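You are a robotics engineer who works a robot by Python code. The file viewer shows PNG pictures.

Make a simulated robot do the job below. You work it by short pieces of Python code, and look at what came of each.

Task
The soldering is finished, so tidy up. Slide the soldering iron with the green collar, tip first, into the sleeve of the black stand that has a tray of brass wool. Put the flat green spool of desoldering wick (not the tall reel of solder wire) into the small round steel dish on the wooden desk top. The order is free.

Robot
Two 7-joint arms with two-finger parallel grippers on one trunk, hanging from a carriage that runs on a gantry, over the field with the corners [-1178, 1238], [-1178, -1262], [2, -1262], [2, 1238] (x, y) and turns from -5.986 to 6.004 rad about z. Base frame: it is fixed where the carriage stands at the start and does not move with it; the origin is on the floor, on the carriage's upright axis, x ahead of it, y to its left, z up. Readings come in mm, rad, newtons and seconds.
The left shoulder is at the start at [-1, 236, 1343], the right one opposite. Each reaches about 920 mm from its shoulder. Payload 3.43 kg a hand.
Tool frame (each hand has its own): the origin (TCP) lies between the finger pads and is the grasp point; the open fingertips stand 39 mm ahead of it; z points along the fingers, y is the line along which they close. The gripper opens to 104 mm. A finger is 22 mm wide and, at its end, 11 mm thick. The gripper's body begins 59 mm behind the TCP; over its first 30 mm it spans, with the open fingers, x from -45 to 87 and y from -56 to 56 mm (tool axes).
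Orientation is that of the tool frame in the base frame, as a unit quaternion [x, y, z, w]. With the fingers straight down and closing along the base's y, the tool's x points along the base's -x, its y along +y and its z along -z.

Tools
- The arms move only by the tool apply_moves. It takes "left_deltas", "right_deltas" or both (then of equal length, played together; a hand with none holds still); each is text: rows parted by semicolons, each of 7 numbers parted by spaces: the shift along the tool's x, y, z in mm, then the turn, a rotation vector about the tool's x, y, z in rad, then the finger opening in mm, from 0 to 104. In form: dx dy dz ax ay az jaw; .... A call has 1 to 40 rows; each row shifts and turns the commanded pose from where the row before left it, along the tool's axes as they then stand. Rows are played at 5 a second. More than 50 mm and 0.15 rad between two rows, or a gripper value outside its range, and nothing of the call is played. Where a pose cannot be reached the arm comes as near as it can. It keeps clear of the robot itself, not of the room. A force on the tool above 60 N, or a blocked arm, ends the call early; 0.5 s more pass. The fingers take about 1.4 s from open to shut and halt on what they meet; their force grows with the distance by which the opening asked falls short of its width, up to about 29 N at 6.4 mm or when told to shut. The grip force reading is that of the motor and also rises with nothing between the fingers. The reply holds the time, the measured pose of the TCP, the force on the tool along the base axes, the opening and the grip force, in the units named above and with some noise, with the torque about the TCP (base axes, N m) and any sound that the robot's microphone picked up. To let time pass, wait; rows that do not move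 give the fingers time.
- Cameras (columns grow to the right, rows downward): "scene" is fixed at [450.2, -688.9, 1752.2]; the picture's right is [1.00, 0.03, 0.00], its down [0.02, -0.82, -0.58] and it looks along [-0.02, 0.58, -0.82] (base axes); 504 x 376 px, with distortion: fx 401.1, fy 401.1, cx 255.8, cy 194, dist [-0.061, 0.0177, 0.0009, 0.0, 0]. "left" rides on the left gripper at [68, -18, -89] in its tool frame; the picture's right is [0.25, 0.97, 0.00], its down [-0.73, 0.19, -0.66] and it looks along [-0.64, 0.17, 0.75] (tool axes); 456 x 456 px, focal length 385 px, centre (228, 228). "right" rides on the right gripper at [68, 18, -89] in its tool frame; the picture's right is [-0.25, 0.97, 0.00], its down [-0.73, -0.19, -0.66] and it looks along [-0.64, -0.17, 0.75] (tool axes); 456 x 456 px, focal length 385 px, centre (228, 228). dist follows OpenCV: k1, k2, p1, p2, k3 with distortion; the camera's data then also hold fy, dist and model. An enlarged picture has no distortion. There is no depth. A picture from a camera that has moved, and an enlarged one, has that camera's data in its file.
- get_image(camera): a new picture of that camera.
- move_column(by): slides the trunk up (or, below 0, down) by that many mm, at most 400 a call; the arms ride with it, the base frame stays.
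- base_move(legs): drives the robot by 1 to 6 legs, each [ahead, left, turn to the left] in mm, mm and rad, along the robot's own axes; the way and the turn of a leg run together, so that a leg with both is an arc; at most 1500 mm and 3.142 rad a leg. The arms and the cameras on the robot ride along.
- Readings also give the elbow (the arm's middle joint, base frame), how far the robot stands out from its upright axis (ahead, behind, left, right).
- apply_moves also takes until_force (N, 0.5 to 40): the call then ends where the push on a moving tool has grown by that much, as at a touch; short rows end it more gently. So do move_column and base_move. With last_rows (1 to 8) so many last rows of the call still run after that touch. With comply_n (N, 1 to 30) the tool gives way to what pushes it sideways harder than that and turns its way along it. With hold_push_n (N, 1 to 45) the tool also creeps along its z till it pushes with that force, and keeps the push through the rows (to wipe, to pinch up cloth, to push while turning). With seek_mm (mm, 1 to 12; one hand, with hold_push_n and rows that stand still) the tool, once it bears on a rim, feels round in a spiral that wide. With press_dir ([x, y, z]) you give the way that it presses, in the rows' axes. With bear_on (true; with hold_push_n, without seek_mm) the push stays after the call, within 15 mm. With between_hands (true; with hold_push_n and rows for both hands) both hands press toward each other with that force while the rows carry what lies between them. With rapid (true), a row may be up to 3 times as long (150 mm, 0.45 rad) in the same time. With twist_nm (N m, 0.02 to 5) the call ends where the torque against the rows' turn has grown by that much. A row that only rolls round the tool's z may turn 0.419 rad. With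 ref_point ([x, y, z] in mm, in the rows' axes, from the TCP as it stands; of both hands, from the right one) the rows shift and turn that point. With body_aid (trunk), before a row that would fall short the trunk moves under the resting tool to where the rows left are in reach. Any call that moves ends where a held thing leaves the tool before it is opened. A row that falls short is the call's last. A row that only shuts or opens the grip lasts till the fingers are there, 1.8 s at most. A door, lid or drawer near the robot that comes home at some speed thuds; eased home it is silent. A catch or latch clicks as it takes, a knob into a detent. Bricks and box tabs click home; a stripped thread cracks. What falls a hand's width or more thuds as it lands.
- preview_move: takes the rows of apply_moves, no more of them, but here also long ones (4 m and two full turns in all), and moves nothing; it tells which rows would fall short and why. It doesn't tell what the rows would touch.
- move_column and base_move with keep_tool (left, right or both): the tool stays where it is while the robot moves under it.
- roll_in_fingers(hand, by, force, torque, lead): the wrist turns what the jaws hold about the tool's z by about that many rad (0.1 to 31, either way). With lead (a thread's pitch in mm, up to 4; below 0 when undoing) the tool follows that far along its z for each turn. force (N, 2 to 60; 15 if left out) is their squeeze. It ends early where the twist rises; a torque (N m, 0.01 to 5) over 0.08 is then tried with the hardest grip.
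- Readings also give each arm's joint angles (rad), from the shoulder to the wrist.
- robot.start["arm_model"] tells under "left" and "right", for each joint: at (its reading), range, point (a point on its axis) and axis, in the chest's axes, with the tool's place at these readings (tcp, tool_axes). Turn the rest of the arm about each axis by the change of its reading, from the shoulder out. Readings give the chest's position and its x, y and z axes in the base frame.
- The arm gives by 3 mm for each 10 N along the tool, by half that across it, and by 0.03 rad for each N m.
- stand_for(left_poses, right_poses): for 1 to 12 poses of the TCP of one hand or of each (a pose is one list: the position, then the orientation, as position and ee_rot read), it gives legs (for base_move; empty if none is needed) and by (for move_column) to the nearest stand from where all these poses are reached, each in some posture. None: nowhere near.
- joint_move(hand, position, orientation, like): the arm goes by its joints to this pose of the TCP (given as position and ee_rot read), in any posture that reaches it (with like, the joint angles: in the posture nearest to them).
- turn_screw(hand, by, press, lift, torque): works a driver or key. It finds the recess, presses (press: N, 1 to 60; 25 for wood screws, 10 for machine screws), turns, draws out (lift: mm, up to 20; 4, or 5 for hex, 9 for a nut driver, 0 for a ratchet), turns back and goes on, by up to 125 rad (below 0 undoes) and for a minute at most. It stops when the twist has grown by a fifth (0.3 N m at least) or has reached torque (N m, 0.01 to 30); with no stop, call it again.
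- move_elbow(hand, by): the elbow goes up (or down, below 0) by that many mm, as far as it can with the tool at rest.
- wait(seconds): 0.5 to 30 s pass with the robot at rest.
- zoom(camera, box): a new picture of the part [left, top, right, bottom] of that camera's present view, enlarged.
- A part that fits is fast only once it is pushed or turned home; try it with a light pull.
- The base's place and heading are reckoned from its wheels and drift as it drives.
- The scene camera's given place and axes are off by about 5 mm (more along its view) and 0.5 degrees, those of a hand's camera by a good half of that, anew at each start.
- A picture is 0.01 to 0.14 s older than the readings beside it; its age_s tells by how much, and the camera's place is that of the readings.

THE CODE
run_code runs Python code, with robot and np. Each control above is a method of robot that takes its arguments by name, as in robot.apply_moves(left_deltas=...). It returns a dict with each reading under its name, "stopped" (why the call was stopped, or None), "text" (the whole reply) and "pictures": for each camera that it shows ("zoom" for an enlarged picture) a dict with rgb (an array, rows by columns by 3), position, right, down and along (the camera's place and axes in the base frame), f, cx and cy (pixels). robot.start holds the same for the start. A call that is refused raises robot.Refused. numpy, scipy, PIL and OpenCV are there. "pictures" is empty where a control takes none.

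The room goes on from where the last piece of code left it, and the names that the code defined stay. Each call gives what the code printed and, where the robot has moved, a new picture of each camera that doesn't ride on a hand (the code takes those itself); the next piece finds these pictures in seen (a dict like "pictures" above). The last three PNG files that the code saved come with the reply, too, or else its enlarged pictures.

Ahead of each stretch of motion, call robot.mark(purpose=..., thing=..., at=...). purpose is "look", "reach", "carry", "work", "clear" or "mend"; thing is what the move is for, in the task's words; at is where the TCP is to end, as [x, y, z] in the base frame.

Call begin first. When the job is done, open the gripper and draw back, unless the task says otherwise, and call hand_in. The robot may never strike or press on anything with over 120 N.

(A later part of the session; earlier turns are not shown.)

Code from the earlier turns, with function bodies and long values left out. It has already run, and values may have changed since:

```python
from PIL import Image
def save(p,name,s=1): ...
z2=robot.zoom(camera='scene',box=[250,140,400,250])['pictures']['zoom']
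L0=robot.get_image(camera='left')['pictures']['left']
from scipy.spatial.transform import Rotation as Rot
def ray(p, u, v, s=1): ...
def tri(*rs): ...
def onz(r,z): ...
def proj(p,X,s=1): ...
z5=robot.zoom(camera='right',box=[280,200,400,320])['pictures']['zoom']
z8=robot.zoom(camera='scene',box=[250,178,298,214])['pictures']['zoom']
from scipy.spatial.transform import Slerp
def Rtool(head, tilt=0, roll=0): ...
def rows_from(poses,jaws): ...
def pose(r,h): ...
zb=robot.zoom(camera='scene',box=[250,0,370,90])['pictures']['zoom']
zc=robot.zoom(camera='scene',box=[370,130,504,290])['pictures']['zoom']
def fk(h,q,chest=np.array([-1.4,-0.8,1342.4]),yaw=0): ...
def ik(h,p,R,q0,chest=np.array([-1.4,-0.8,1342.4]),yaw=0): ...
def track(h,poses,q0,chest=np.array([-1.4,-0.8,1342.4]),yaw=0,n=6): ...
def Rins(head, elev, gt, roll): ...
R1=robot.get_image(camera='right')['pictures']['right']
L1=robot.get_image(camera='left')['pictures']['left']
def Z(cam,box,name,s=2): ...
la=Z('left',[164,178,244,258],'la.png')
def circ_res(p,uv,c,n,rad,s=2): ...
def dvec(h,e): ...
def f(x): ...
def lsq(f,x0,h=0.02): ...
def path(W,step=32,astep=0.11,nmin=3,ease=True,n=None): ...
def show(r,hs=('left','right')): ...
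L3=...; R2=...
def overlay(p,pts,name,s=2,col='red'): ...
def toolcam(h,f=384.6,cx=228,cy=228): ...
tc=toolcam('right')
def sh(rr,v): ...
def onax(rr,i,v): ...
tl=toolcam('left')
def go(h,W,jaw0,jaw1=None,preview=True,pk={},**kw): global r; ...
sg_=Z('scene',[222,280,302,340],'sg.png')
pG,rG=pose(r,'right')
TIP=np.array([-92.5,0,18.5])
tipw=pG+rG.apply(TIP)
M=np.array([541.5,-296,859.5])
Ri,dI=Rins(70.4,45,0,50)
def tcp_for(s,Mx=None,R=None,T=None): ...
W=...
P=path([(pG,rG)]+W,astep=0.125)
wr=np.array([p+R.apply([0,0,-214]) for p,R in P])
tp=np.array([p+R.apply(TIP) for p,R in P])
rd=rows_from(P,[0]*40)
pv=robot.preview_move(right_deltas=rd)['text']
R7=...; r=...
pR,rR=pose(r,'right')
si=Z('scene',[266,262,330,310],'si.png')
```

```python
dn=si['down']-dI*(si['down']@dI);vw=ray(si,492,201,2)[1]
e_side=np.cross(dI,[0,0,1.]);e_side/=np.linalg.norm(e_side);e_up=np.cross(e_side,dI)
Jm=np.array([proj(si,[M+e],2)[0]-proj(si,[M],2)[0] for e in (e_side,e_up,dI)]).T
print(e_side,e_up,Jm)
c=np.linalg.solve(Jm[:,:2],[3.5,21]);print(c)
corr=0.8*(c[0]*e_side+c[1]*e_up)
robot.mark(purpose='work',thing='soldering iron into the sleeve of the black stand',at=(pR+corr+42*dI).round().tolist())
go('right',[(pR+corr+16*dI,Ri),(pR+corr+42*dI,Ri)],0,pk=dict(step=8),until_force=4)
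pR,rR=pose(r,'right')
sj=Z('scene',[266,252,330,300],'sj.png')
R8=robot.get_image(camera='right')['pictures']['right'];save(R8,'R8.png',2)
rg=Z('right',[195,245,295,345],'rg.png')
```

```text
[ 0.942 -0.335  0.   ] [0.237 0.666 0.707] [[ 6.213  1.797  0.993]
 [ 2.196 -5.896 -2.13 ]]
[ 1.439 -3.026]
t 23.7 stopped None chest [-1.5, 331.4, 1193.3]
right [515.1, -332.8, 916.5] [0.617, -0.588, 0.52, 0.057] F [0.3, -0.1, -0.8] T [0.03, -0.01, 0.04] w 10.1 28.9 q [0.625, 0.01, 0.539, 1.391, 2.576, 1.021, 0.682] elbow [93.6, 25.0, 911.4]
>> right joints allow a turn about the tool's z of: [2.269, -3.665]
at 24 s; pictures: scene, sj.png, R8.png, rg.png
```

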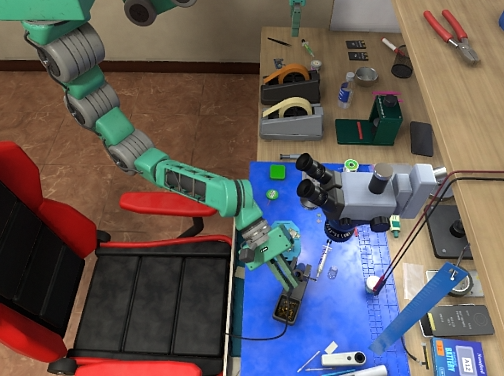

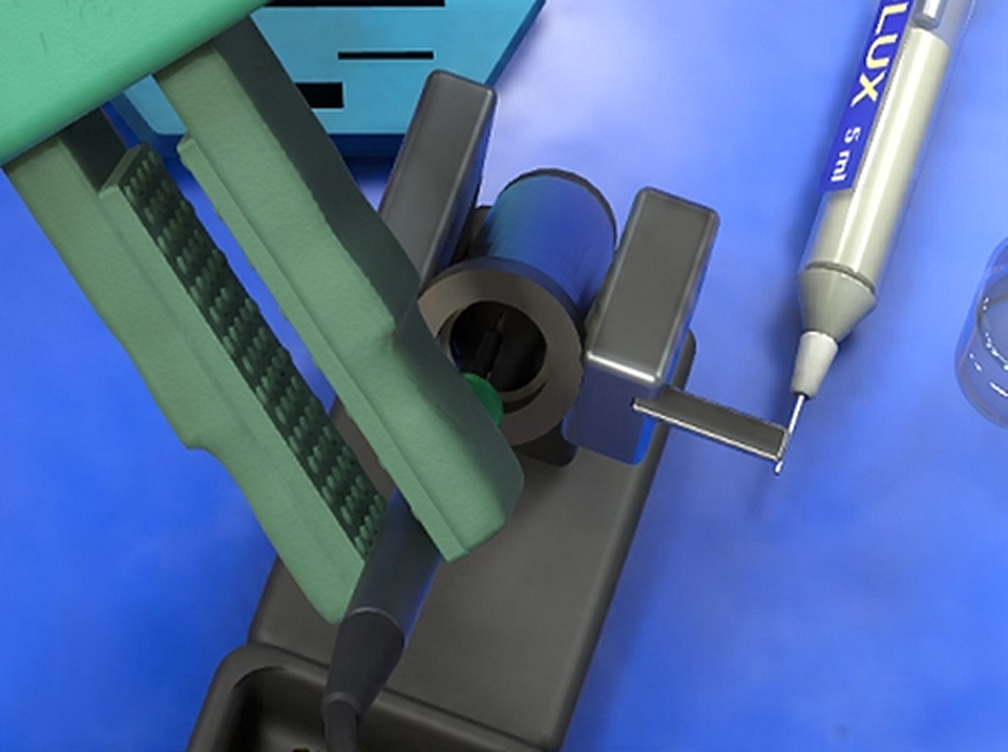

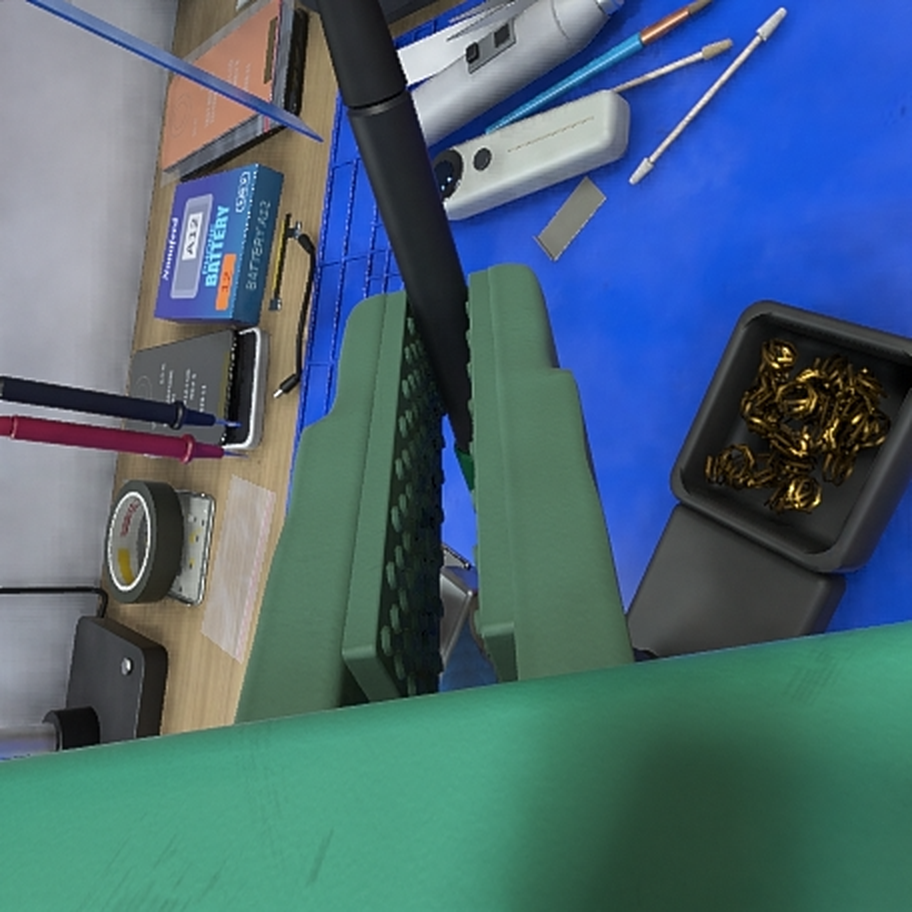

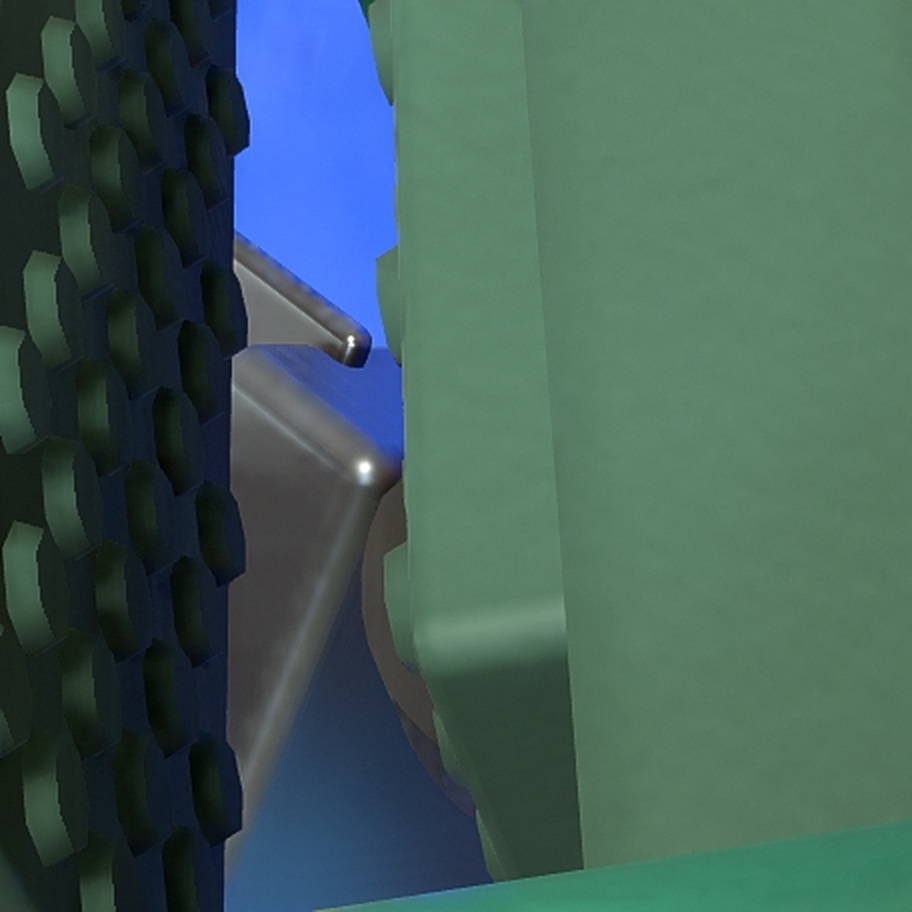

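```python
tipw=pR+rR.apply(TIP)
offpx=np.array([504,309])-proj(sj,[tipw],2)[0];print(offpx, np.array([372,640])-proj(sj,[pR+rR.apply([41,0,18.5])],2)[0])
pts=[(361,590),(372,525),(395,481),(373,660),(400,707),(432,740)]
def f(x): return np.r_[circ_res(rg,pts,x,dI,13.9),3*(proj(sj,[x],2)[0]+offpx-[492,357])]
s=lsq(f,M.copy());print(s.x,s.fun,'tool',rR.inv().apply(s.x-pR))
def f(x): return np.r_[circ_res(rg,pts,x,dI,13.9),proj(rg,[x+np.array([552.68,-295.564,867.089])-[538.197,-293.959,862.636]],2)[0]-[365,468]]
s2=lsq(f,M.copy());print(s2.x,s2.fun,'tool',rR.inv().apply(s2.x-pR))
c=tri(ray(rg,365,468,2),ray(sj,590-offpx[0],357-offpx[1],2));print(c,c[0]-np.array([552.68,-295.564,867.089])+[538.197,-293.959,862.636])
im=Image.fromarray(sj['rgb'].astype('uint8')).crop((190,120,310,240)).resize((960,960),Image.LANCZOS).point(lambda v:255*(v/255)**0.55);im.save('c.png')
print('handle end in tool',onax(ray(tc,378,100,2),1,0))
```

```text
[-30.796 -43.455] [-21.711 -29.123]
[ 543.659 -297.752  858.016] [ -0.747   0.971   4.366  -4.093  -5.562  -6.688   3.884 -15.701] tool [-71.427  -1.353  18.992]
[ 544.095 -297.258  857.558] [ 0.392 -0.444  1.34  -0.112  0.167  0.076  1.204  0.428] tool [-72.182  -1.596  19.114]
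(array([ 558.156, -299.418,  862.149]), [0.6, 0.6]) [ 543.673 -297.813  857.696]
handle end in tool [40.4    0.    19.337]
at 24 s; pictures: c.png
```

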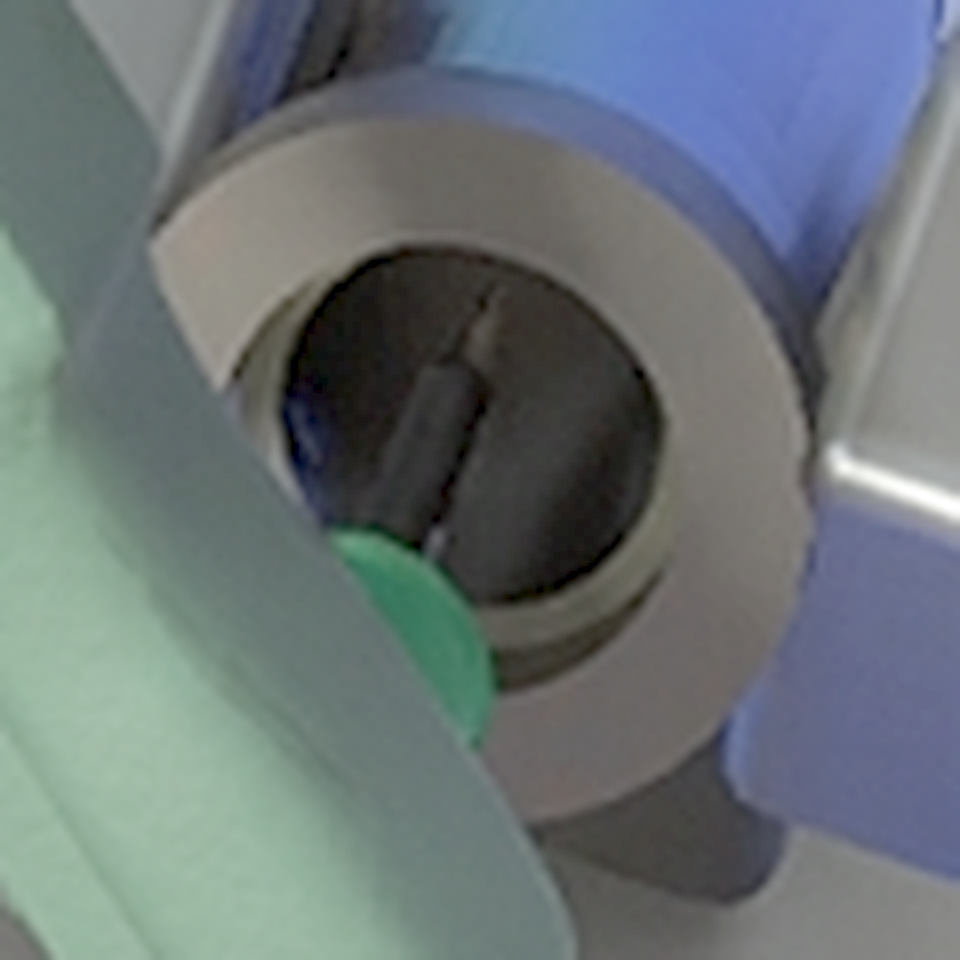

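```python
pA,rA=pR.copy(),rR
robot.mark(purpose='work',thing='soldering iron into the sleeve of the black stand',at=(pR+42*dI).round().tolist())
rows=['-5 -0.7 0.4 0 0 0 0','-5 -0.6 0.4 0 0 0 0']+['-5 0 0 0 0 0 0']*2+['-4 0 0 0 0 0 0']*3+['-2.5 0 0 0 0 0 0']*2+['-1.5 0 0 0 0 0 0']*7
r=robot.apply_moves(right_deltas=';'.join(rows),until_force=2.5);show(r,('right',))
pR,rR=pose(r,'right');print('travel',rA.inv().apply(pR-pA))
sk=Z('scene',[266,252,330,300],'sk.png')
R9=robot.get_image(camera='right')['pictures']['right'];save(R9,'R9.png',2)
```

```text
t 26.7 stopped stopped in row 13 (right hand): the force on the tool changed by as much as was asked; the commanded pose now lies on the row's line, as far along as the tool got chest [-1.5, 331.2, 1193.3]
right [525.5, -308.9, 891.8] [0.617, -0.588, 0.52, 0.057] F [-0.1, -1.0, 0.6] T [0.01, -0.02, -0.03] w 10.1 28.7 q [0.569, -0.012, 0.508, 1.388, 2.512, 0.979, 0.787] elbow [90.8, 39.5, 905.3]
>> right joints allow a turn about the tool's z of: [2.094, -3.84]
>> stopped in row 13 (right hand): the force on the tool changed by as much as was asked; the commanded pose now lies on the row's line, as far along as the tool got
travel [-35.842  -2.015   0.864]
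at 27 s; pictures: scene, sk.png, R9.png
```

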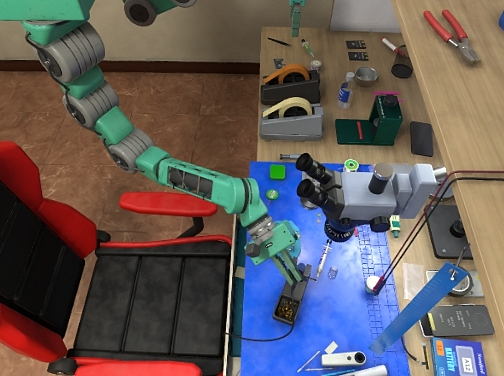

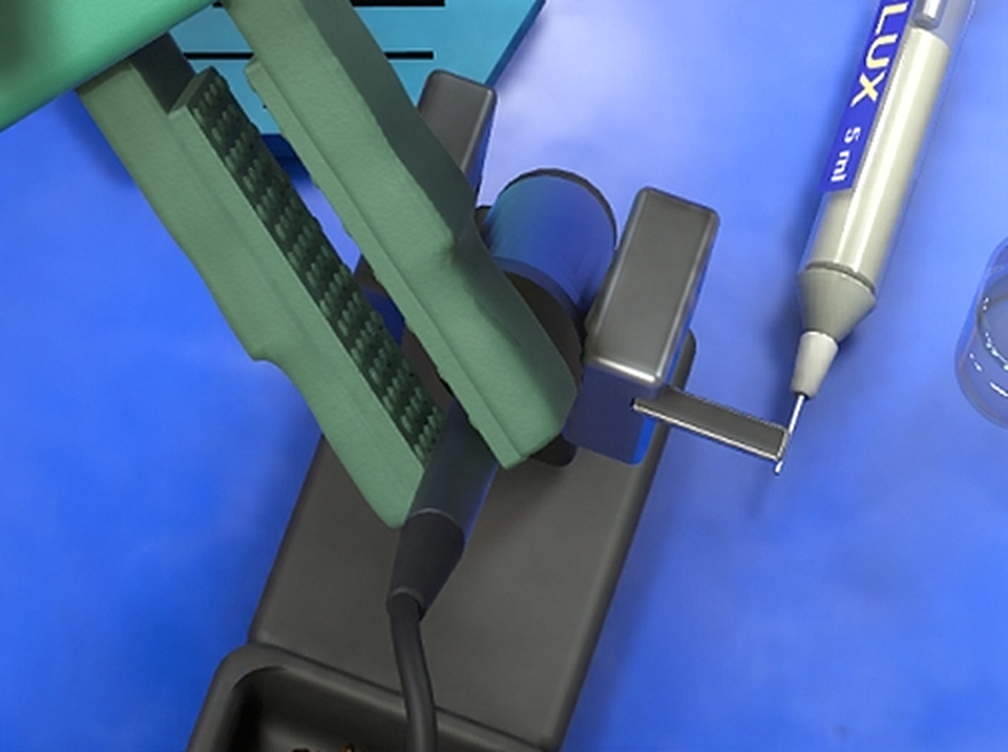

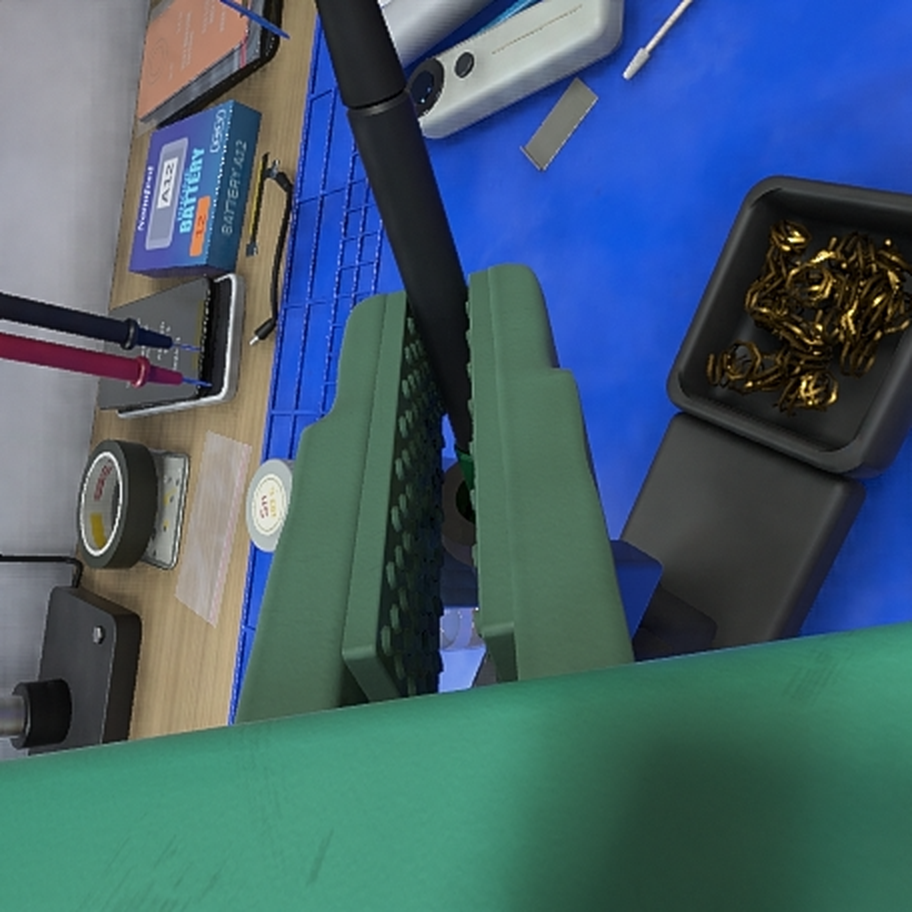

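```python
robot.mark(purpose='clear',thing='soldering iron with the green collar',at=(pR+rR.apply([0,0,-60])).round().tolist())
rows='0 0 0 0 0 0 15;0 0 0 0 0 0 20;0 0 0 0 0 0 26;0 0 0 0 0 0 32;0 0 0 0 0 0 36;0 0 0 0 0 0 36;0 0 -5 0 0 0 36;0 0 -12 0 0 0 36;0 0 -18 0 0 0 36;0 0 -17 0 0 0 36;0 0 -8 0 0 0 36'
pv=robot.preview_move(right_deltas=rows)['text'];print(pv)
if pv.startswith('every'):
    r=robot.apply_moves(right_deltas=rows);show(r,('right',))
    sl=Z('scene',[256,252,336,312],'sl.png')
    R10=robot.get_image(camera='right')['pictures']['right'];save(R10,'R10.png',2)
```

```text
every row is in reach
t 30.5 stopped None chest [-1.5, 331.4, 1193.3]
right [489.4, -267.1, 919.1] [0.617, -0.588, 0.52, 0.058] F [0.2, 0.4, 0.9] T [-0.01, 0.0, -0.02] w 35.8 0.1 q [0.531, -0.188, 0.581, 1.592, 2.461, 1.105, 0.745] elbow [55.9, 60.3, 900.9]
>> right joints allow a turn about the tool's z of: [2.269, -3.84]
at 31 s; pictures: scene, sl.png, R10.png
```

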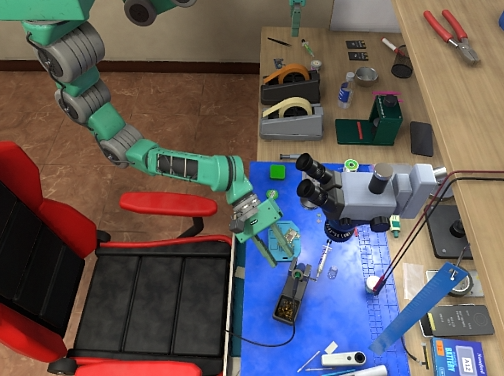

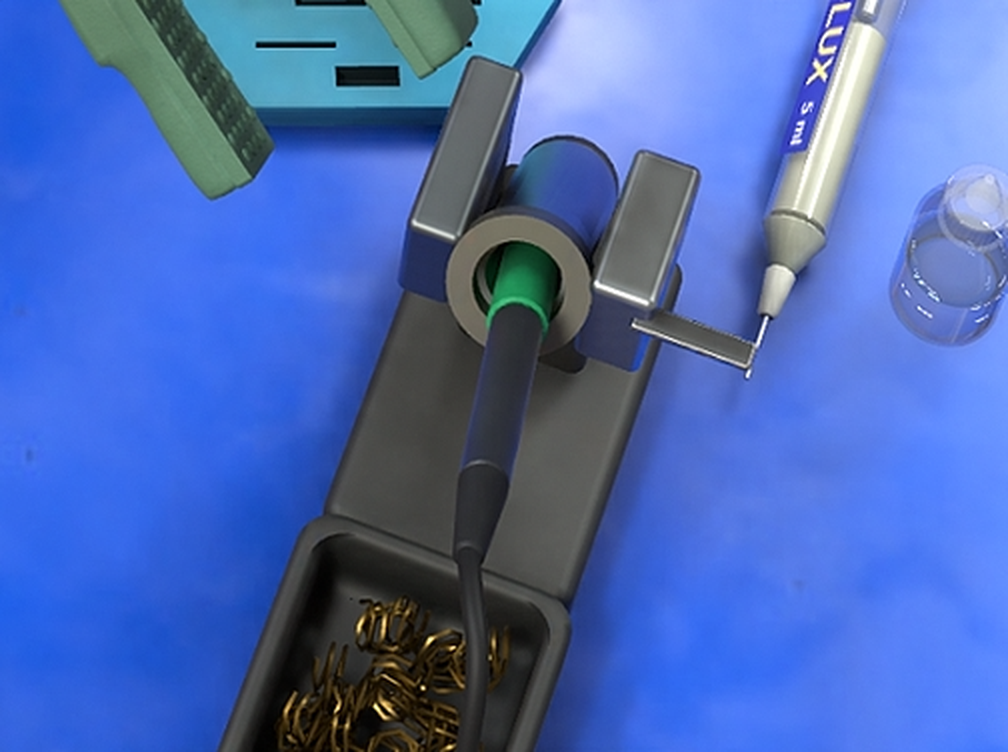

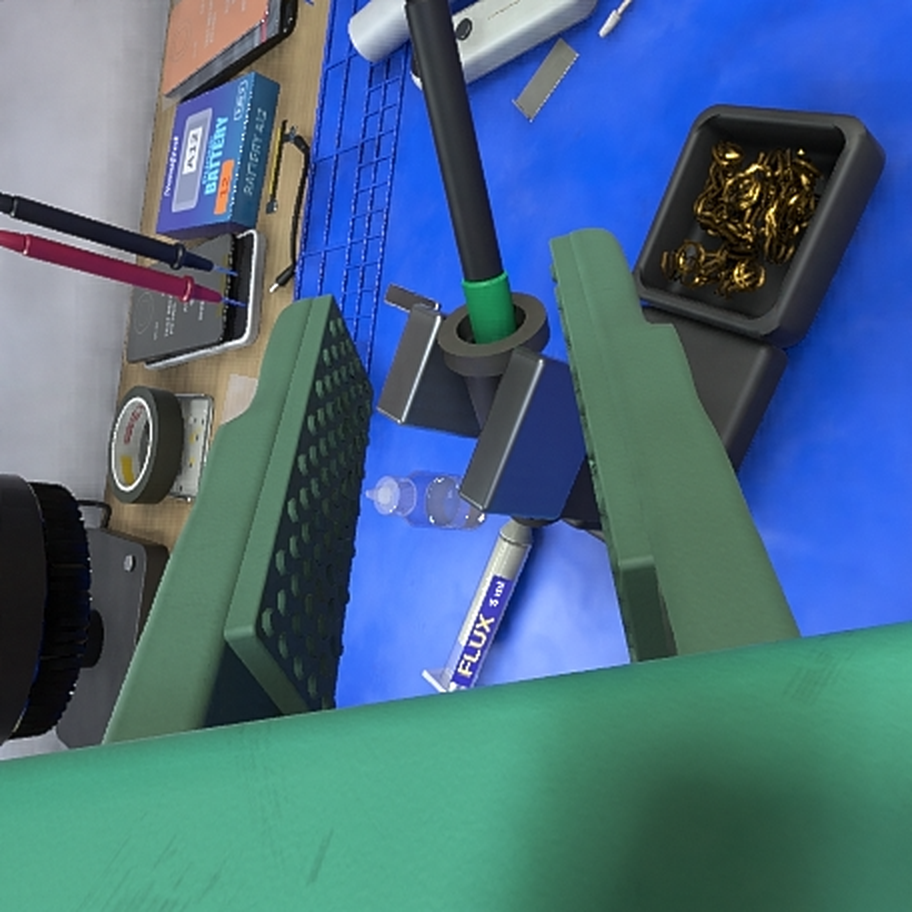

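```python
m_=tri(ray(R10,493,325,2),ray(sl,519,285,2));c_=tri(ray(R10,486,278,2),ray(sl,517,325,2));print(m_,c_,np.linalg.norm(m_[0]-c_[0]))
print('ring',tri(ray(R10,35,610,2),ray(z2,597,600,2)))
for y in (-150,-180,-210,-240):
    print(y,onax(ray(z2,360,155,2),1,y+33),onax(ray(z2,367,330,2),1,y-33))
pR,rR=pose(r,'right');pL,rL=pose(r,'left')
zt=rR.apply([0,0,1]);ax=np.cross(zt,[0,0,-1]);Rv=Rot.from_rotvec(ax/np.linalg.norm(ax)*np.arccos(-zt[2]))*rR
print(np.degrees(np.arctan2(*Rv.apply([-1,0,0])[[1,0]])))
W=[(np.array([390.,-170,925]),Slerp([0,1],Rot.concatenate([rR,Rtool(60,0)]))(0.4)),(np.array([320.,95,940]),Rtool(60,0))]
P=path([(pR,rR)]+W,step=38,astep=0.125)
print(np.array([np.r_[p,p+R.apply([0,0,-214])] for p,R in P]).round())
rd=rows_from(P,[36]*40);print(robot.preview_move(right_deltas=rd)['text'])
ch=np.array(r['chest position']);o=track('right',[(pR,rR)]+W,np.array(r['right_joint angles']),ch);print(o)
for th,yc in ((0,331),(-27,365),(-55,400)): print(fk('right',o[-1][0],np.array([0,yc,1193]),np.radians(th))[2].round().tolist())
```

```text
(array([ 537.716, -296.103,  867.386]), [0.5, 0.5]) (array([ 536.738, -306.214,  872.438]), [0.3, 0.3]) 11.345208217660463
ring (array([ 634.811, -207.079,  930.488]), [3.7, 3.7])
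-150 [ 541.084 -117.    1070.375] [ 541.31  -183.    1062.452]
-180 [ 536.316 -147.    1106.141] [ 535.907 -213.    1103.355]
-210 [ 531.549 -177.    1141.908] [ 530.504 -243.    1144.257]
-240 [ 526.781 -207.    1177.674] [ 525.101 -273.    1185.159]
92.75727290784366
[[ 489. -267.  919.  367. -121. 1016.]
 [ 480. -260.  920.  361. -116. 1023.]
 [ 459. -245.  920.  349. -104. 1038.]
 [ 433. -224.  922.  335.  -90. 1056.]
 [ 410. -200.  923.  324.  -76. 1074.]
 [ 393. -175.  925.  319.  -62. 1090.]
 [ 379. -148.  926.  316.  -46. 1103.]
 [ 366. -119.  928.  313.  -29. 1114.]
 [ 354.  -89.  930.  310.  -11. 1124.]
 [ 343.  -56.  932.  309.    8. 1133.]
 [ 334.  -22.  933.  309.   27. 1140.]
 [ 327.   14.  935.  310.   48. 1146.]
 [ 322.   51.  938.  314.   69. 1151.]
 [ 320.   81.  939.  318.   87. 1153.]
 [ 320.   95.  940.  320.   95. 1154.]]
right hand would fall short: row 14 (row 14: joint 3, 6 at its end (1 is at the shoulder); short by 7.0 mm and 0.017 rad; the last pose is in reach with the trunk moved by 50.0 mm; with body_aid the robot looks for a place from which the rows are in reach)
[(array([ 0.449, -0.449,  0.822,  1.802,  2.188,  1.929,  0.596]), np.float64(0.0)), (array([ 0.001, -1.109,  1.628,  1.557,  1.873,  2.832,  0.824]), np.float64(8.8))]
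[[0.0, 95.0, 1296.0], [0.0, 95.0, 1193.0], [-145.0, 95.0, 1121.0], [-32.0, 95.0, 999.0], [92.0, 95.0, 1025.0], [316.0, 95.0, 1149.0], [317.0, 95.0, 1079.0]]
[[-107.0, 155.0, 1296.0], [-107.0, 155.0, 1193.0], [-236.0, 221.0, 1121.0], [-136.0, 169.0, 999.0], [-25.0, 113.0, 1025.0], [174.0, 11.0, 1149.0], [175.0, 10.0, 1079.0]]
[[-193.0, 265.0, 1296.0], [-193.0, 265.0, 1193.0], [-276.0, 383.0, 1121.0], [-212.0, 291.0, 999.0], [-141.0, 190.0, 1025.0], [-12.0, 6.0, 1149.0], [-12.0, 4.0, 1079.0]]
at 31 s; pictures: scene
```

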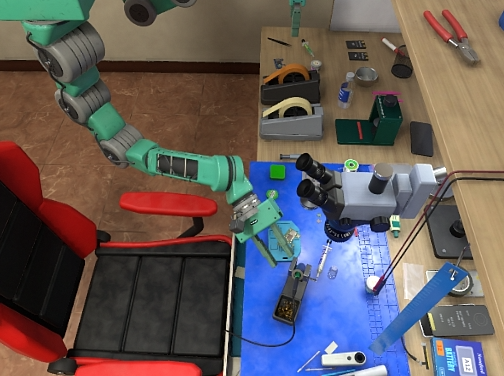

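```python
Rp=Rot.from_euler('y',-12,degrees=True)*Rtool(75,0)
W=[(np.array([400.,-170,920]),Slerp([0,1],Rot.concatenate([rR,Rp]))(0.35)),(np.array([365.,70,920]),Rp)]
robot.mark(purpose='clear',thing='soldering iron with the green collar',at=[365,70,920])
ok=go('right',W,36,104,pk=dict(step=38,astep=0.125))
if ok and not r['stopped']:
    robot.mark(purpose='reach',thing='flat green spool of desoldering wick',at=[463,60,1039])
    r=robot.base_move(legs=[[-37,63,-0.96]]);show(r);print(r['robot x, y, heading'])
    L4=robot.get_image(camera='left')['pictures']['left'];save(L4,'L4.png',2)
```

```text
t 33.4 stopped None chest [-0.7, 330.5, 1196.5]
right [368.5, 70.3, 920.0] [-0.604, 0.79, -0.062, 0.082] F [-1.5, 0.9, 0.5] T [0.01, 0.01, 0.03] w 103.8 0.0 q [0.079, -0.658, 1.073, 1.792, 2.037, 2.67, 0.646] elbow [-0.2, 95.8, 937.2]
>> right joints allow a turn about the tool's z of: [2.443, -3.84]
t 36.4 stopped None chest [-4.7, 401.4, 1197.2]
left [457.9, 55.6, 1038.1] [0.465, 0.885, 0.0, 0.0] F [0.3, -0.1, 0.5] T [0.02, -0.04, 0.0] w 103.7 0.1 q [-0.094, 0.295, 1.484, 0.274, 1.874, 2.831, 1.969] elbow [284.4, 362.4, 1111.9]
right [-10.2, -52.2, 920.2] [-0.167, 0.98, -0.094, 0.043] F [-0.8, -0.2, -0.8] T [0.0, 0.02, -0.04] w 103.8 0.0 q [0.079, -0.656, 1.073, 1.792, 2.037, 2.672, 0.646] elbow [-195.4, 266.6, 937.6]
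[-3.7, 400.3, -0.972]
at 36 s; pictures: scene, L4.png
```

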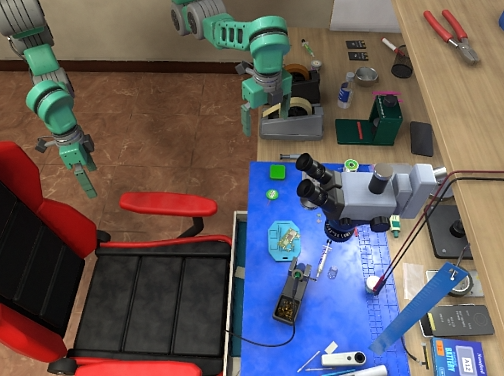

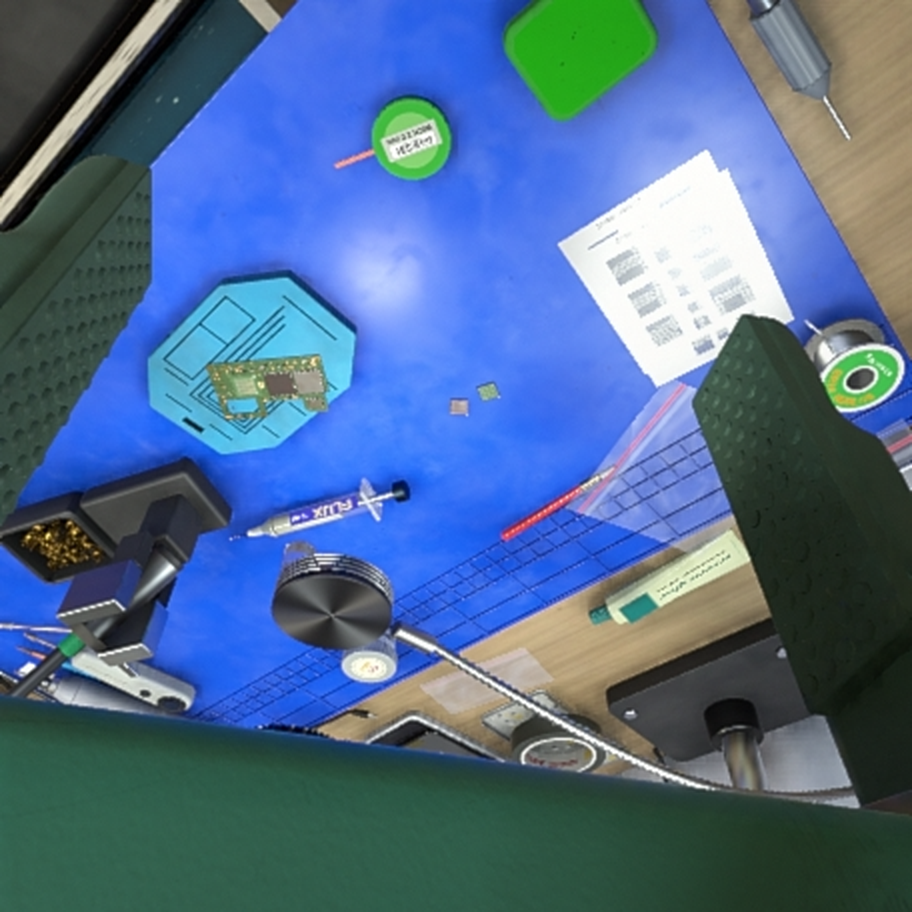

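```python
lc=Z('left',[156,30,236,110],'lc.png')
sm=Z('scene',[288,180,336,216],'sm.png')
ld_=Z('left',[0,230,130,360],'ld.png')
print('lamp',tri(ray(L4,332,611,2),ray(z2,393,412,2)))
print('wick',tri(ray(L4,412,139,2),ray(z8,468,336,2)))
for n,a,b in [('chip1',(488,391),(461,510)),('chip2',(460,407),(458,549)),('needle',(849,138),(421,119)),('reel',(860,379),(678,174))]:
    print(n,tri(ray(L4,*a,2),ray(z2,*b,2)))
print('needle LL',tri(ray(L4,849,138,2),ray(L0,381,101,2)),'reel LL',tri(ray(L4,860,379,2),ray(L0,265,278,2)))
print('chip',onz(ray(L4,488,391,2),753),onz(ray(R1,780,513,2),753),onz(ray(z2,461,510,2),753))
```

```text
lamp (array([ 569.806, -115.57 ,  919.925]), [1.7, 1.7])
wick (array([480.945,   7.451, 768.021]), [0.1, 0.1])
chip1 (array([617.755, -58.988, 761.57 ]), [0.2, 0.2])
chip2 (array([615.423, -79.046, 761.887]), [0.1, 0.1])
needle (array([611.225, 158.904, 768.773]), [0.5, 0.5])
reel (array([725.211, 109.673, 790.565]), [0.5, 0.5])
needle LL (array([615.717, 159.155, 760.993]), [0.9, 0.9]) reel LL (array([728.607, 109.352, 786.434]), [0.1, 0.1])
chip [622.59  -62.782 753.   ] [618.348 -59.618 753.   ] [619.374 -53.436 753.   ]
at 36 s; pictures: lc.png, sm.png, ld.png
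```

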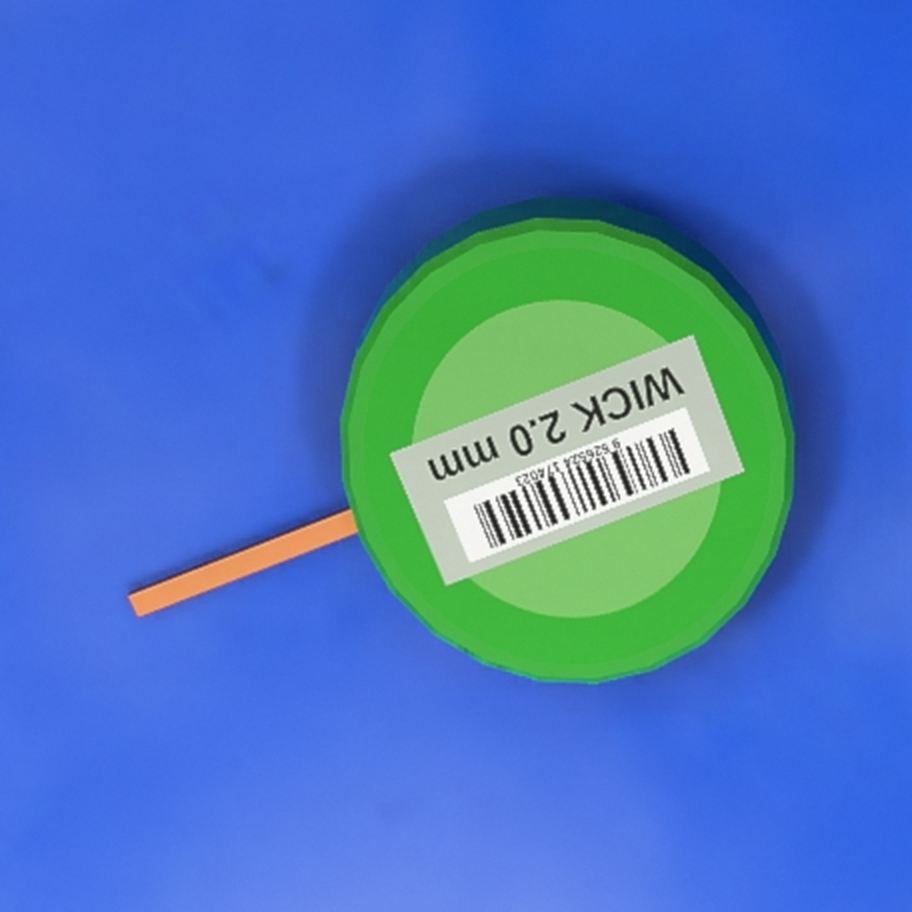

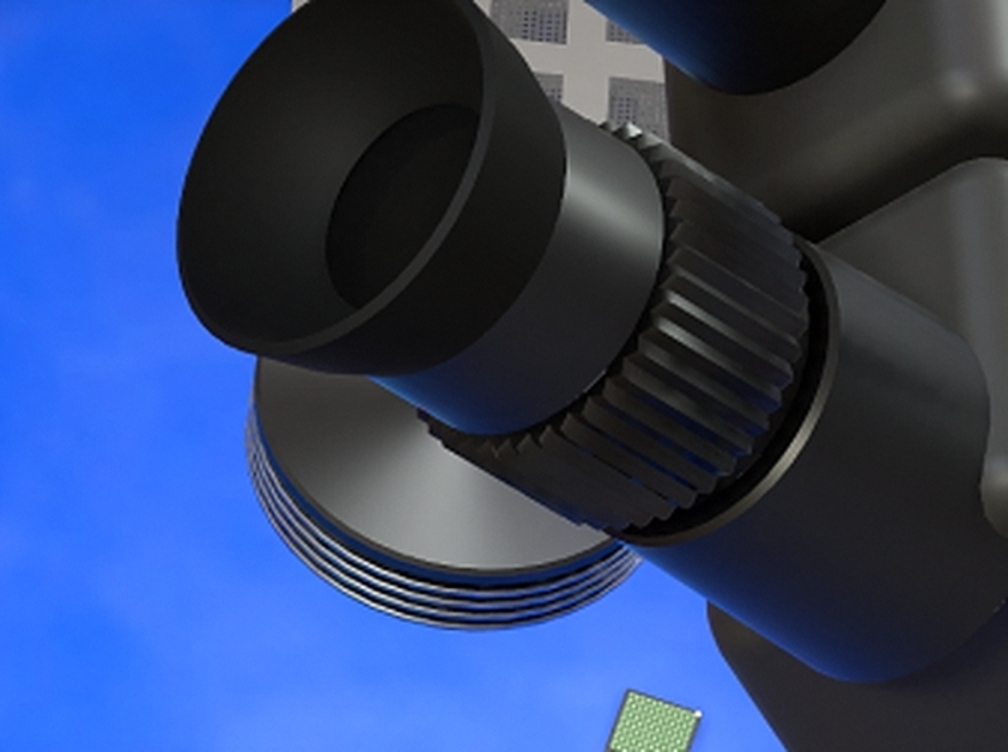

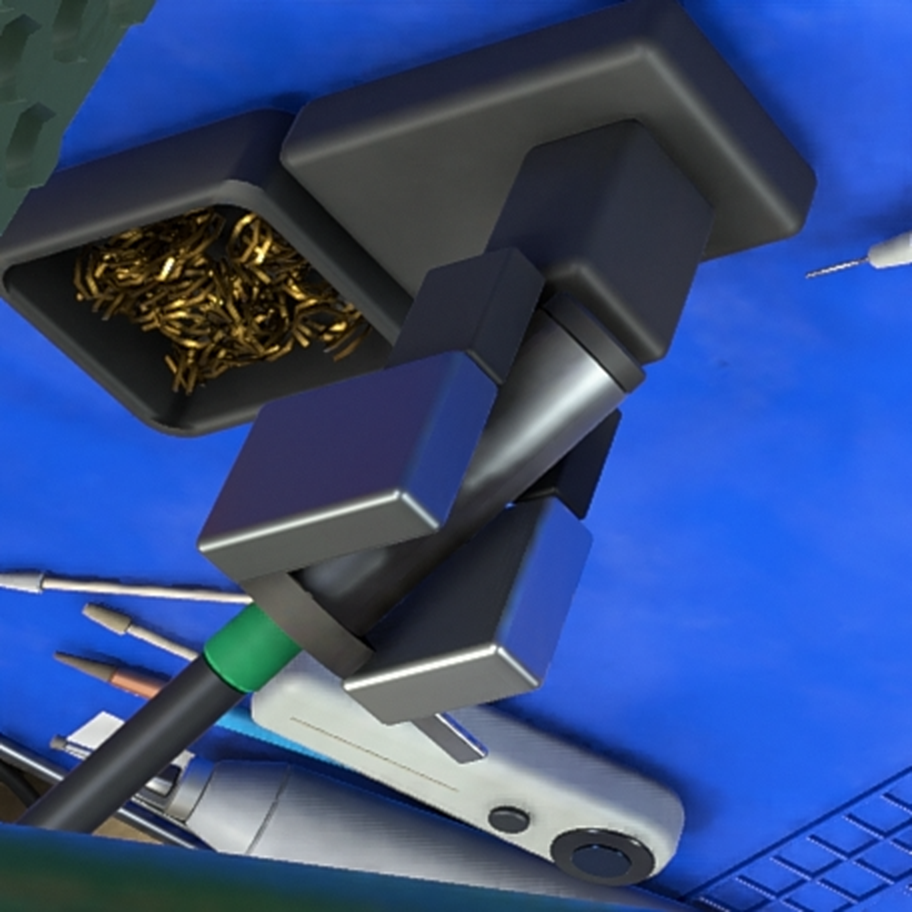

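```python
wc=onz(ray(lc,567,459,2),759);wt=onz(ray(lc,134,605,2),752.5)
print(wc,wt,np.linalg.norm((wt-wc)[:2]),np.degrees(np.arctan2(*(wt-wc)[[1,0]])),'dia',np.linalg.norm(onz(ray(lc,341,445,2),757)-onz(ray(lc,795,445,2),757)))
print('scene tail',onz(ray(z8,369,574,2),760)-onz(ray(z8,468,336,2),767))
for uv in [(470,272),(530,270),(545,290),(557,367),(575,375),(582,425),(600,500),(632,660)]: print(uv,onax(ray(tc,*uv,2),0,10.5))
for z in (783,786,789):
    def f(x): return circ_res(la,[(145,487),(750,508),(435,267),(460,732)],np.r_[x[:2],z],np.array([0,0,1.]),x[2])
    s=lsq(f,np.array([835,555,38.]))
    def f2(x): return circ_res(la,[(188,385),(470,568),(728,428),(260,490),(650,515)],np.r_[s.x[:2],x[0]],np.array([0,0,1.]),x[1])
    def f3(x): return circ_res(la,[(450,110),(200,215),(700,215),(300,142),(600,142)],np.r_[s.x[:2],x[0]],np.array([0,0,1.]),x[1])
    print(z,s.x,'floor',lsq(f2,np.array([755,35.])).x,'foot',lsq(f3,np.array([750,38.])).x)
print('dish L1-L3',tri(ray(la,447,497,2),ray(L3,400,531,2)),'cap',tri(ray(L1,181,381,2),ray(L3,124,501,2)))
pL,rL=pose(r,'left')
Rw=Rtool(-108,0)
for hd in (-108,-60,0):
    Rd=Rtool(hd,0)
    P=[(pL,rL),(np.array([482,6,830.]),Rw),(np.array([482,6,780.]),Rw),(np.array([490,20,990.]),Rw),(np.array([640,400,1000.]),Rd),(np.array([780,560,950.]),Rd),(np.array([837,556,860.]),Rd),(np.array([837,556,785.]),Rd)]
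    print(hd,robot.preview_move(left_deltas=rows_from(P,[50]*9))['text'])
ch=np.array(r['chest position']);o=track('left',P,np.array(r['left_joint angles']),ch,-0.972)
for q,e in o: print(q,e,fk('left',q,ch,-0.972)[2][2:6].round().tolist())
```

```text
[483.653   4.455 759.   ] [469.812 -33.612 752.5  ] 40.50491074633957 -109.9820921446884 dia 37.469213544299095
scene tail [-13.711 -36.869  -7.   ]
(470, 272) [10.5    5.16  24.385]
(530, 270) [10.5   14.69  20.405]
(545, 290) [10.5   16.425 13.321]
(557, 367) [10.5   16.236 -6.602]
(575, 375) [10.5   18.266 -9.115]
(582, 425) [ 10.5    17.924 -19.019]
(600, 500) [ 10.5    18.251 -31.507]
(632, 660) [ 10.5    18.238 -50.814]
783 [842.135 556.263  39.382] floor [750.309  38.108] foot [751.407  40.957]
786 [839.615 555.857  39.111] floor [753.533  37.846] foot [754.625  40.675]
789 [837.095 555.451  38.84 ] floor [756.76   37.582] foot [757.842  40.393]
dish L1-L3 (array([842.474, 555.746, 780.116]), [0.3, 0.3]) cap (array([738.793, 418.154, 890.208]), [0.2, 0.2])
-108 left hand would fall short: row 4, 5 (row 4: joint 3, 6 at its end (1 is at the shoulder); short by 183.0 mm and 0.0 rad; another posture of the arm reaches the last pose; with body_aid the robot looks for a place from which the rows are in reach)
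-60 left hand would fall short: row 4, 5 (row 4: joint 3, 6 at its end (1 is at the shoulder); short by 183.0 mm and 0.367 rad; another posture of the arm reaches the last pose; with body_aid the robot looks for a place from which the rows are in reach)
0 left hand would fall short: row 4, 5 (row 4: joint 3, 6 at its end (1 is at the shoulder); short by 186.0 mm and 0.873 rad; another posture of the arm reaches the last pose; with body_aid the robot looks for a place from which the rows are in reach)
[-0.094  0.377  0.908  0.404  2.434  2.084  1.615] 0.0 [[219.0, 482.0, 1047.0], [299.0, 337.0, 1037.0], [359.0, 229.0, 1014.0], [482.0, 6.0, 1045.0]]
[-0.094  0.395  0.793  0.408  2.507  1.947  1.689] 0.0 [[220.0, 480.0, 1048.0], [300.0, 336.0, 1022.0], [358.0, 230.0, 988.0], [482.0, 6.0, 995.0]]
[-0.071  0.47   1.234  0.214  2.175  2.477  1.333] 0.0 [[227.0, 471.0, 1053.0], [305.0, 337.0, 1112.0], [369.0, 228.0, 1117.0], [490.0, 20.0, 1204.0]]
[ 0.682 -0.25   1.628  0.717  1.873  2.832  2.163] 20.0 [[152.0, 546.0, 1041.0], [311.0, 498.0, 1046.0], [429.0, 463.0, 1074.0], [641.0, 400.0, 1202.0]]
[1.015 0.382 1.067 0.488 2.145 2.516 2.101] 6.5 [[250.0, 537.0, 1047.0], [415.0, 544.0, 1065.0], [541.0, 550.0, 1073.0], [780.0, 560.0, 1165.0]]
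[1.005 0.694 0.576 0.436 2.419 2.11  2.385] 0.0 [[294.0, 538.0, 1073.0], [459.0, 543.0, 1061.0], [583.0, 548.0, 1040.0], [837.0, 556.0, 1075.0]]
[1.005 0.739 0.394 0.422 2.537 1.888 2.504] 0.0 [[299.0, 538.0, 1078.0], [461.0, 543.0, 1043.0], [581.0, 547.0, 1004.0], [837.0, 556.0, 1000.0]]
at 36 s; pictures: scene
```

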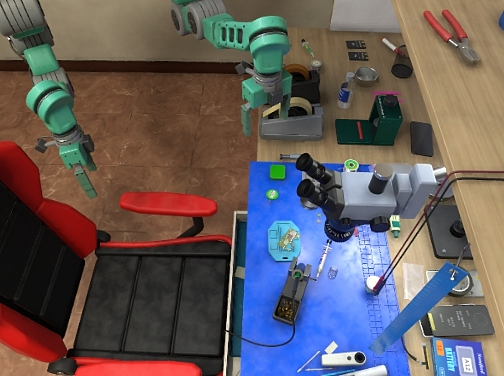

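```python
pt=tri(ray(R7,283,521,2),ray(R8,245,457,2),ray(R9,212,385,2),ray(R10,245,305,2));print('probe tip',pt)
pt2=tri(ray(R7,50,505,2),ray(zc,354,682,2));print('probe top',pt2)
for x in (pt[0][0],pt2[0][0]):
    print('lead bend',onax(ray(zc,660,215,2),0,x),'shelf top',onax(ray(zc,690,210,2),0,x+6),'under',onax(ray(zc,640,150,2),0,x+6))
print('panel',tri(ray(L1,877,398,2),ray(zb,662,257,2)),onz(ray(L1,877,398,2),750))
Rw=Rtool(-108,0)
tg=np.array([wc[0],wc[1],815.])-Rw.apply([3,0,0])
robot.mark(purpose='reach',thing='flat green spool of desoldering wick',at=[round(tg[0]),round(tg[1]),782])
go('left',[(np.array([478,10,900.]),Rtool(-98,0)),(tg,Rw)],104,50)
L5=robot.get_image(camera='left')['pictures']['left'];save(L5,'L5.png',2)
```

```text
probe tip (array([ 730.42 , -326.677,  829.091]), [2.5, 1.5, 1.8, 1.0])
probe top (array([ 718.849, -326.461,  936.186]), [1.2, 1.2])
lead bend [ 730.42  -313.165 1280.277] shelf top [ 736.42  -316.384 1287.214] under [ 736.42  -277.506 1270.656]
lead bend [ 718.849 -328.68  1299.764] shelf top [ 724.849 -331.444 1306.012] under [ 724.849 -294.138 1290.123]
panel (array([725.964, 883.772, 763.653]), [0.9, 0.9]) [732.505 894.673 750.   ]
t 39.3 stopped None chest [-4.8, 401.5, 1197.1]
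left [480.7, 1.3, 815.4] [0.809, 0.587, 0.0, -0.001] F [0.0, -0.1, -1.1] T [0.0, 0.01, 0.0] w 50.2 0.1 q [-0.101, 0.412, 0.817, 0.445, 2.445, 2.063, 1.628] elbow [299.3, 333.3, 1030.1]
>> left joints allow a turn about the tool's z of: [4.712, -1.396]
at 39 s; pictures: scene, L5.png
```

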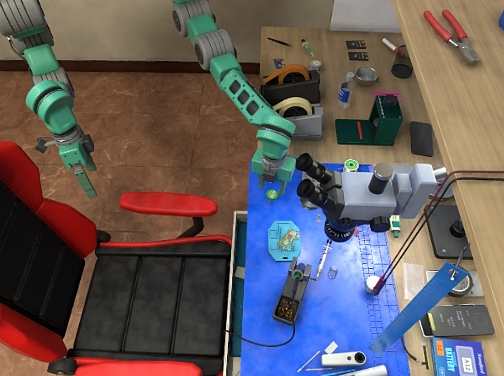

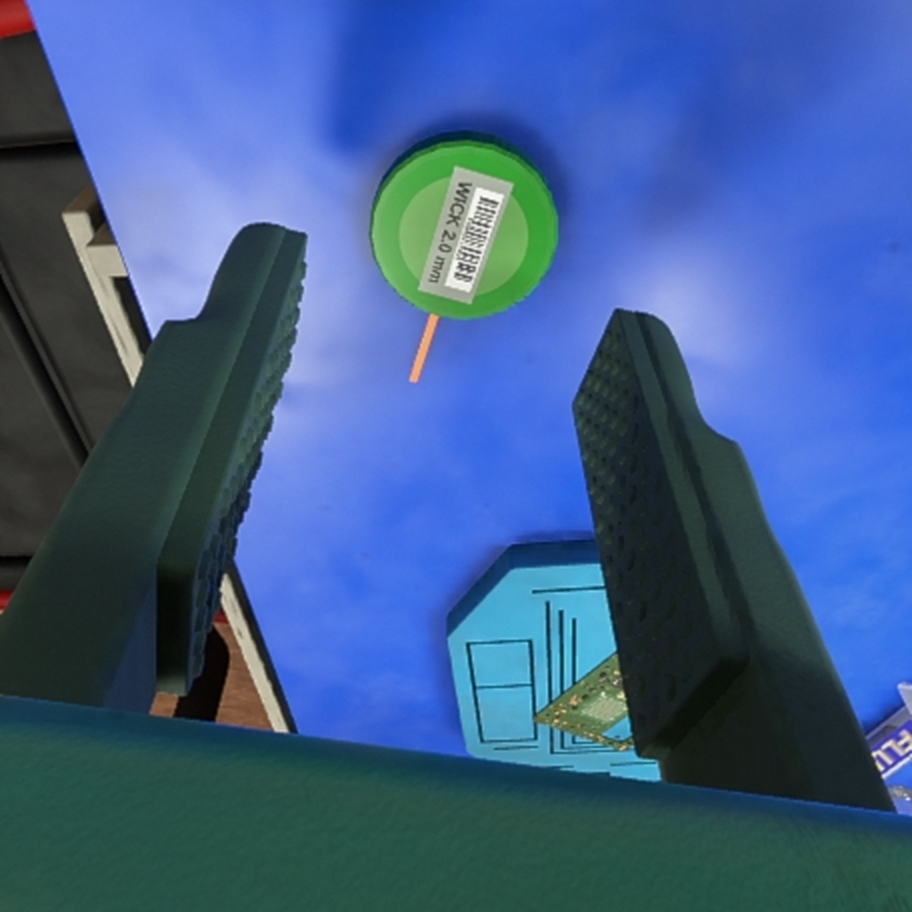

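```python
pL,rL=pose(r,'left')
print('fingers',onax(ray(tl,306,234,2),0,10.5),onax(ray(tl,616,309,2),0,10.5),onax(ray(tl,572,405,2),0,-10.5))
print('fingers z30',onax(ray(tl,306,234,2),2,30.5),onax(ray(tl,616,309,2),2,30.5),onax(ray(tl,572,405,2),2,30.5))
w2=tri(ray(L5,464,236,2),ray(lc,567,459,2));print(w2)
for z in (757,759,761): print(rL.inv().apply(onz(ray(L5,464,236,2),z)-pL), np.linalg.norm(onz(ray(L5,371,226,2),z-2)-onz(ray(L5,558,230,2),z-2)))
print('tail',rL.inv().apply(onz(ray(L5,413,382,2),752.5)-pL))
```

```text
fingers [ 10.5   -27.473  26.154] [10.5   24.939 25.872] [-10.5    24.819  25.832]
fingers z30 [  8.32  -27.832  30.5  ] [ 8.174 26.677 30.5  ] [-13.705  26.567  30.5  ]
(array([483.77 ,   4.322, 760.166]), [0.5, 0.5])
[ 1.986  2.942 58.398] 38.33684268760659
[ 2.885  2.684 56.399] 37.824660420571064
[ 3.785  2.426 54.401] 37.31247815353559
tail [-39.326   1.296  62.852]
at 39 s; pictures: none, as the robot has not moved
```

```python
rows='0.5 1.5 5 0 0 0 46;0.5 1.2 5 0 0 0 46;0.3 0.8 5 0 0 0 46;0 0 5 0 0 0 46;0 0 5 0 0 0 46;0 0 4 0 0 0 46;0 0 2 0 0 0 46;0 0 1.5 0 0 0 46;0 0 1 0 0 0 46;0 0 1 0 0 0 46;0 0 1 0 0 0 46;0 0 1 0 0 0 46'
r=robot.apply_moves(left_deltas=rows,until_force=3);show(r,('left',))
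L6=robot.get_image(camera='left')['pictures']['left'];save(L6,'L6.png',2)
if r['left_position'][2]<784.5:
    r=robot.apply_moves(left_deltas='0 0 0 0 0 0 31');show(r,('left',))
    L7=robot.get_image(camera='left')['pictures']['left'];save(L7,'L7.png',2)
```

```text
t 42.3 stopped stopped in row 12 (left hand): the force on the tool changed by as much as was asked; the commanded pose now lies on the row's line, as far along as the tool got chest [-4.8, 401.6, 1197.0]
left [485.7, 3.2, 780.7] [0.809, 0.588, 0.0, -0.001] F [-0.2, 0.0, 1.0] T [-0.01, 0.0, 0.01] w 46.4 0.0 q [-0.096, 0.442, 0.723, 0.445, 2.498, 1.965, 1.676] elbow [302.9, 330.8, 1021.1]
>> left joints allow a turn about the tool's z of: [4.712, -1.396]
>> stopped in row 12 (left hand): the force on the tool changed by as much as was asked; the commanded pose now lies on the row's line, as far along as the tool got
t 43.5 stopped None chest [-4.8, 401.6, 1197.1]
left [485.7, 3.2, 780.6] [0.809, 0.588, 0.0, -0.001] F [-0.8, -0.2, -0.6] T [0.03, 0.02, -0.02] w 37.1 22.1 q [-0.096, 0.44, 0.721, 0.445, 2.498, 1.965, 1.676] elbow [302.9, 330.8, 1021.1]
>> left joints allow a turn about the tool's z of: [4.712, -1.396]
at 44 s; pictures: scene, L6.png, L7.png
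```

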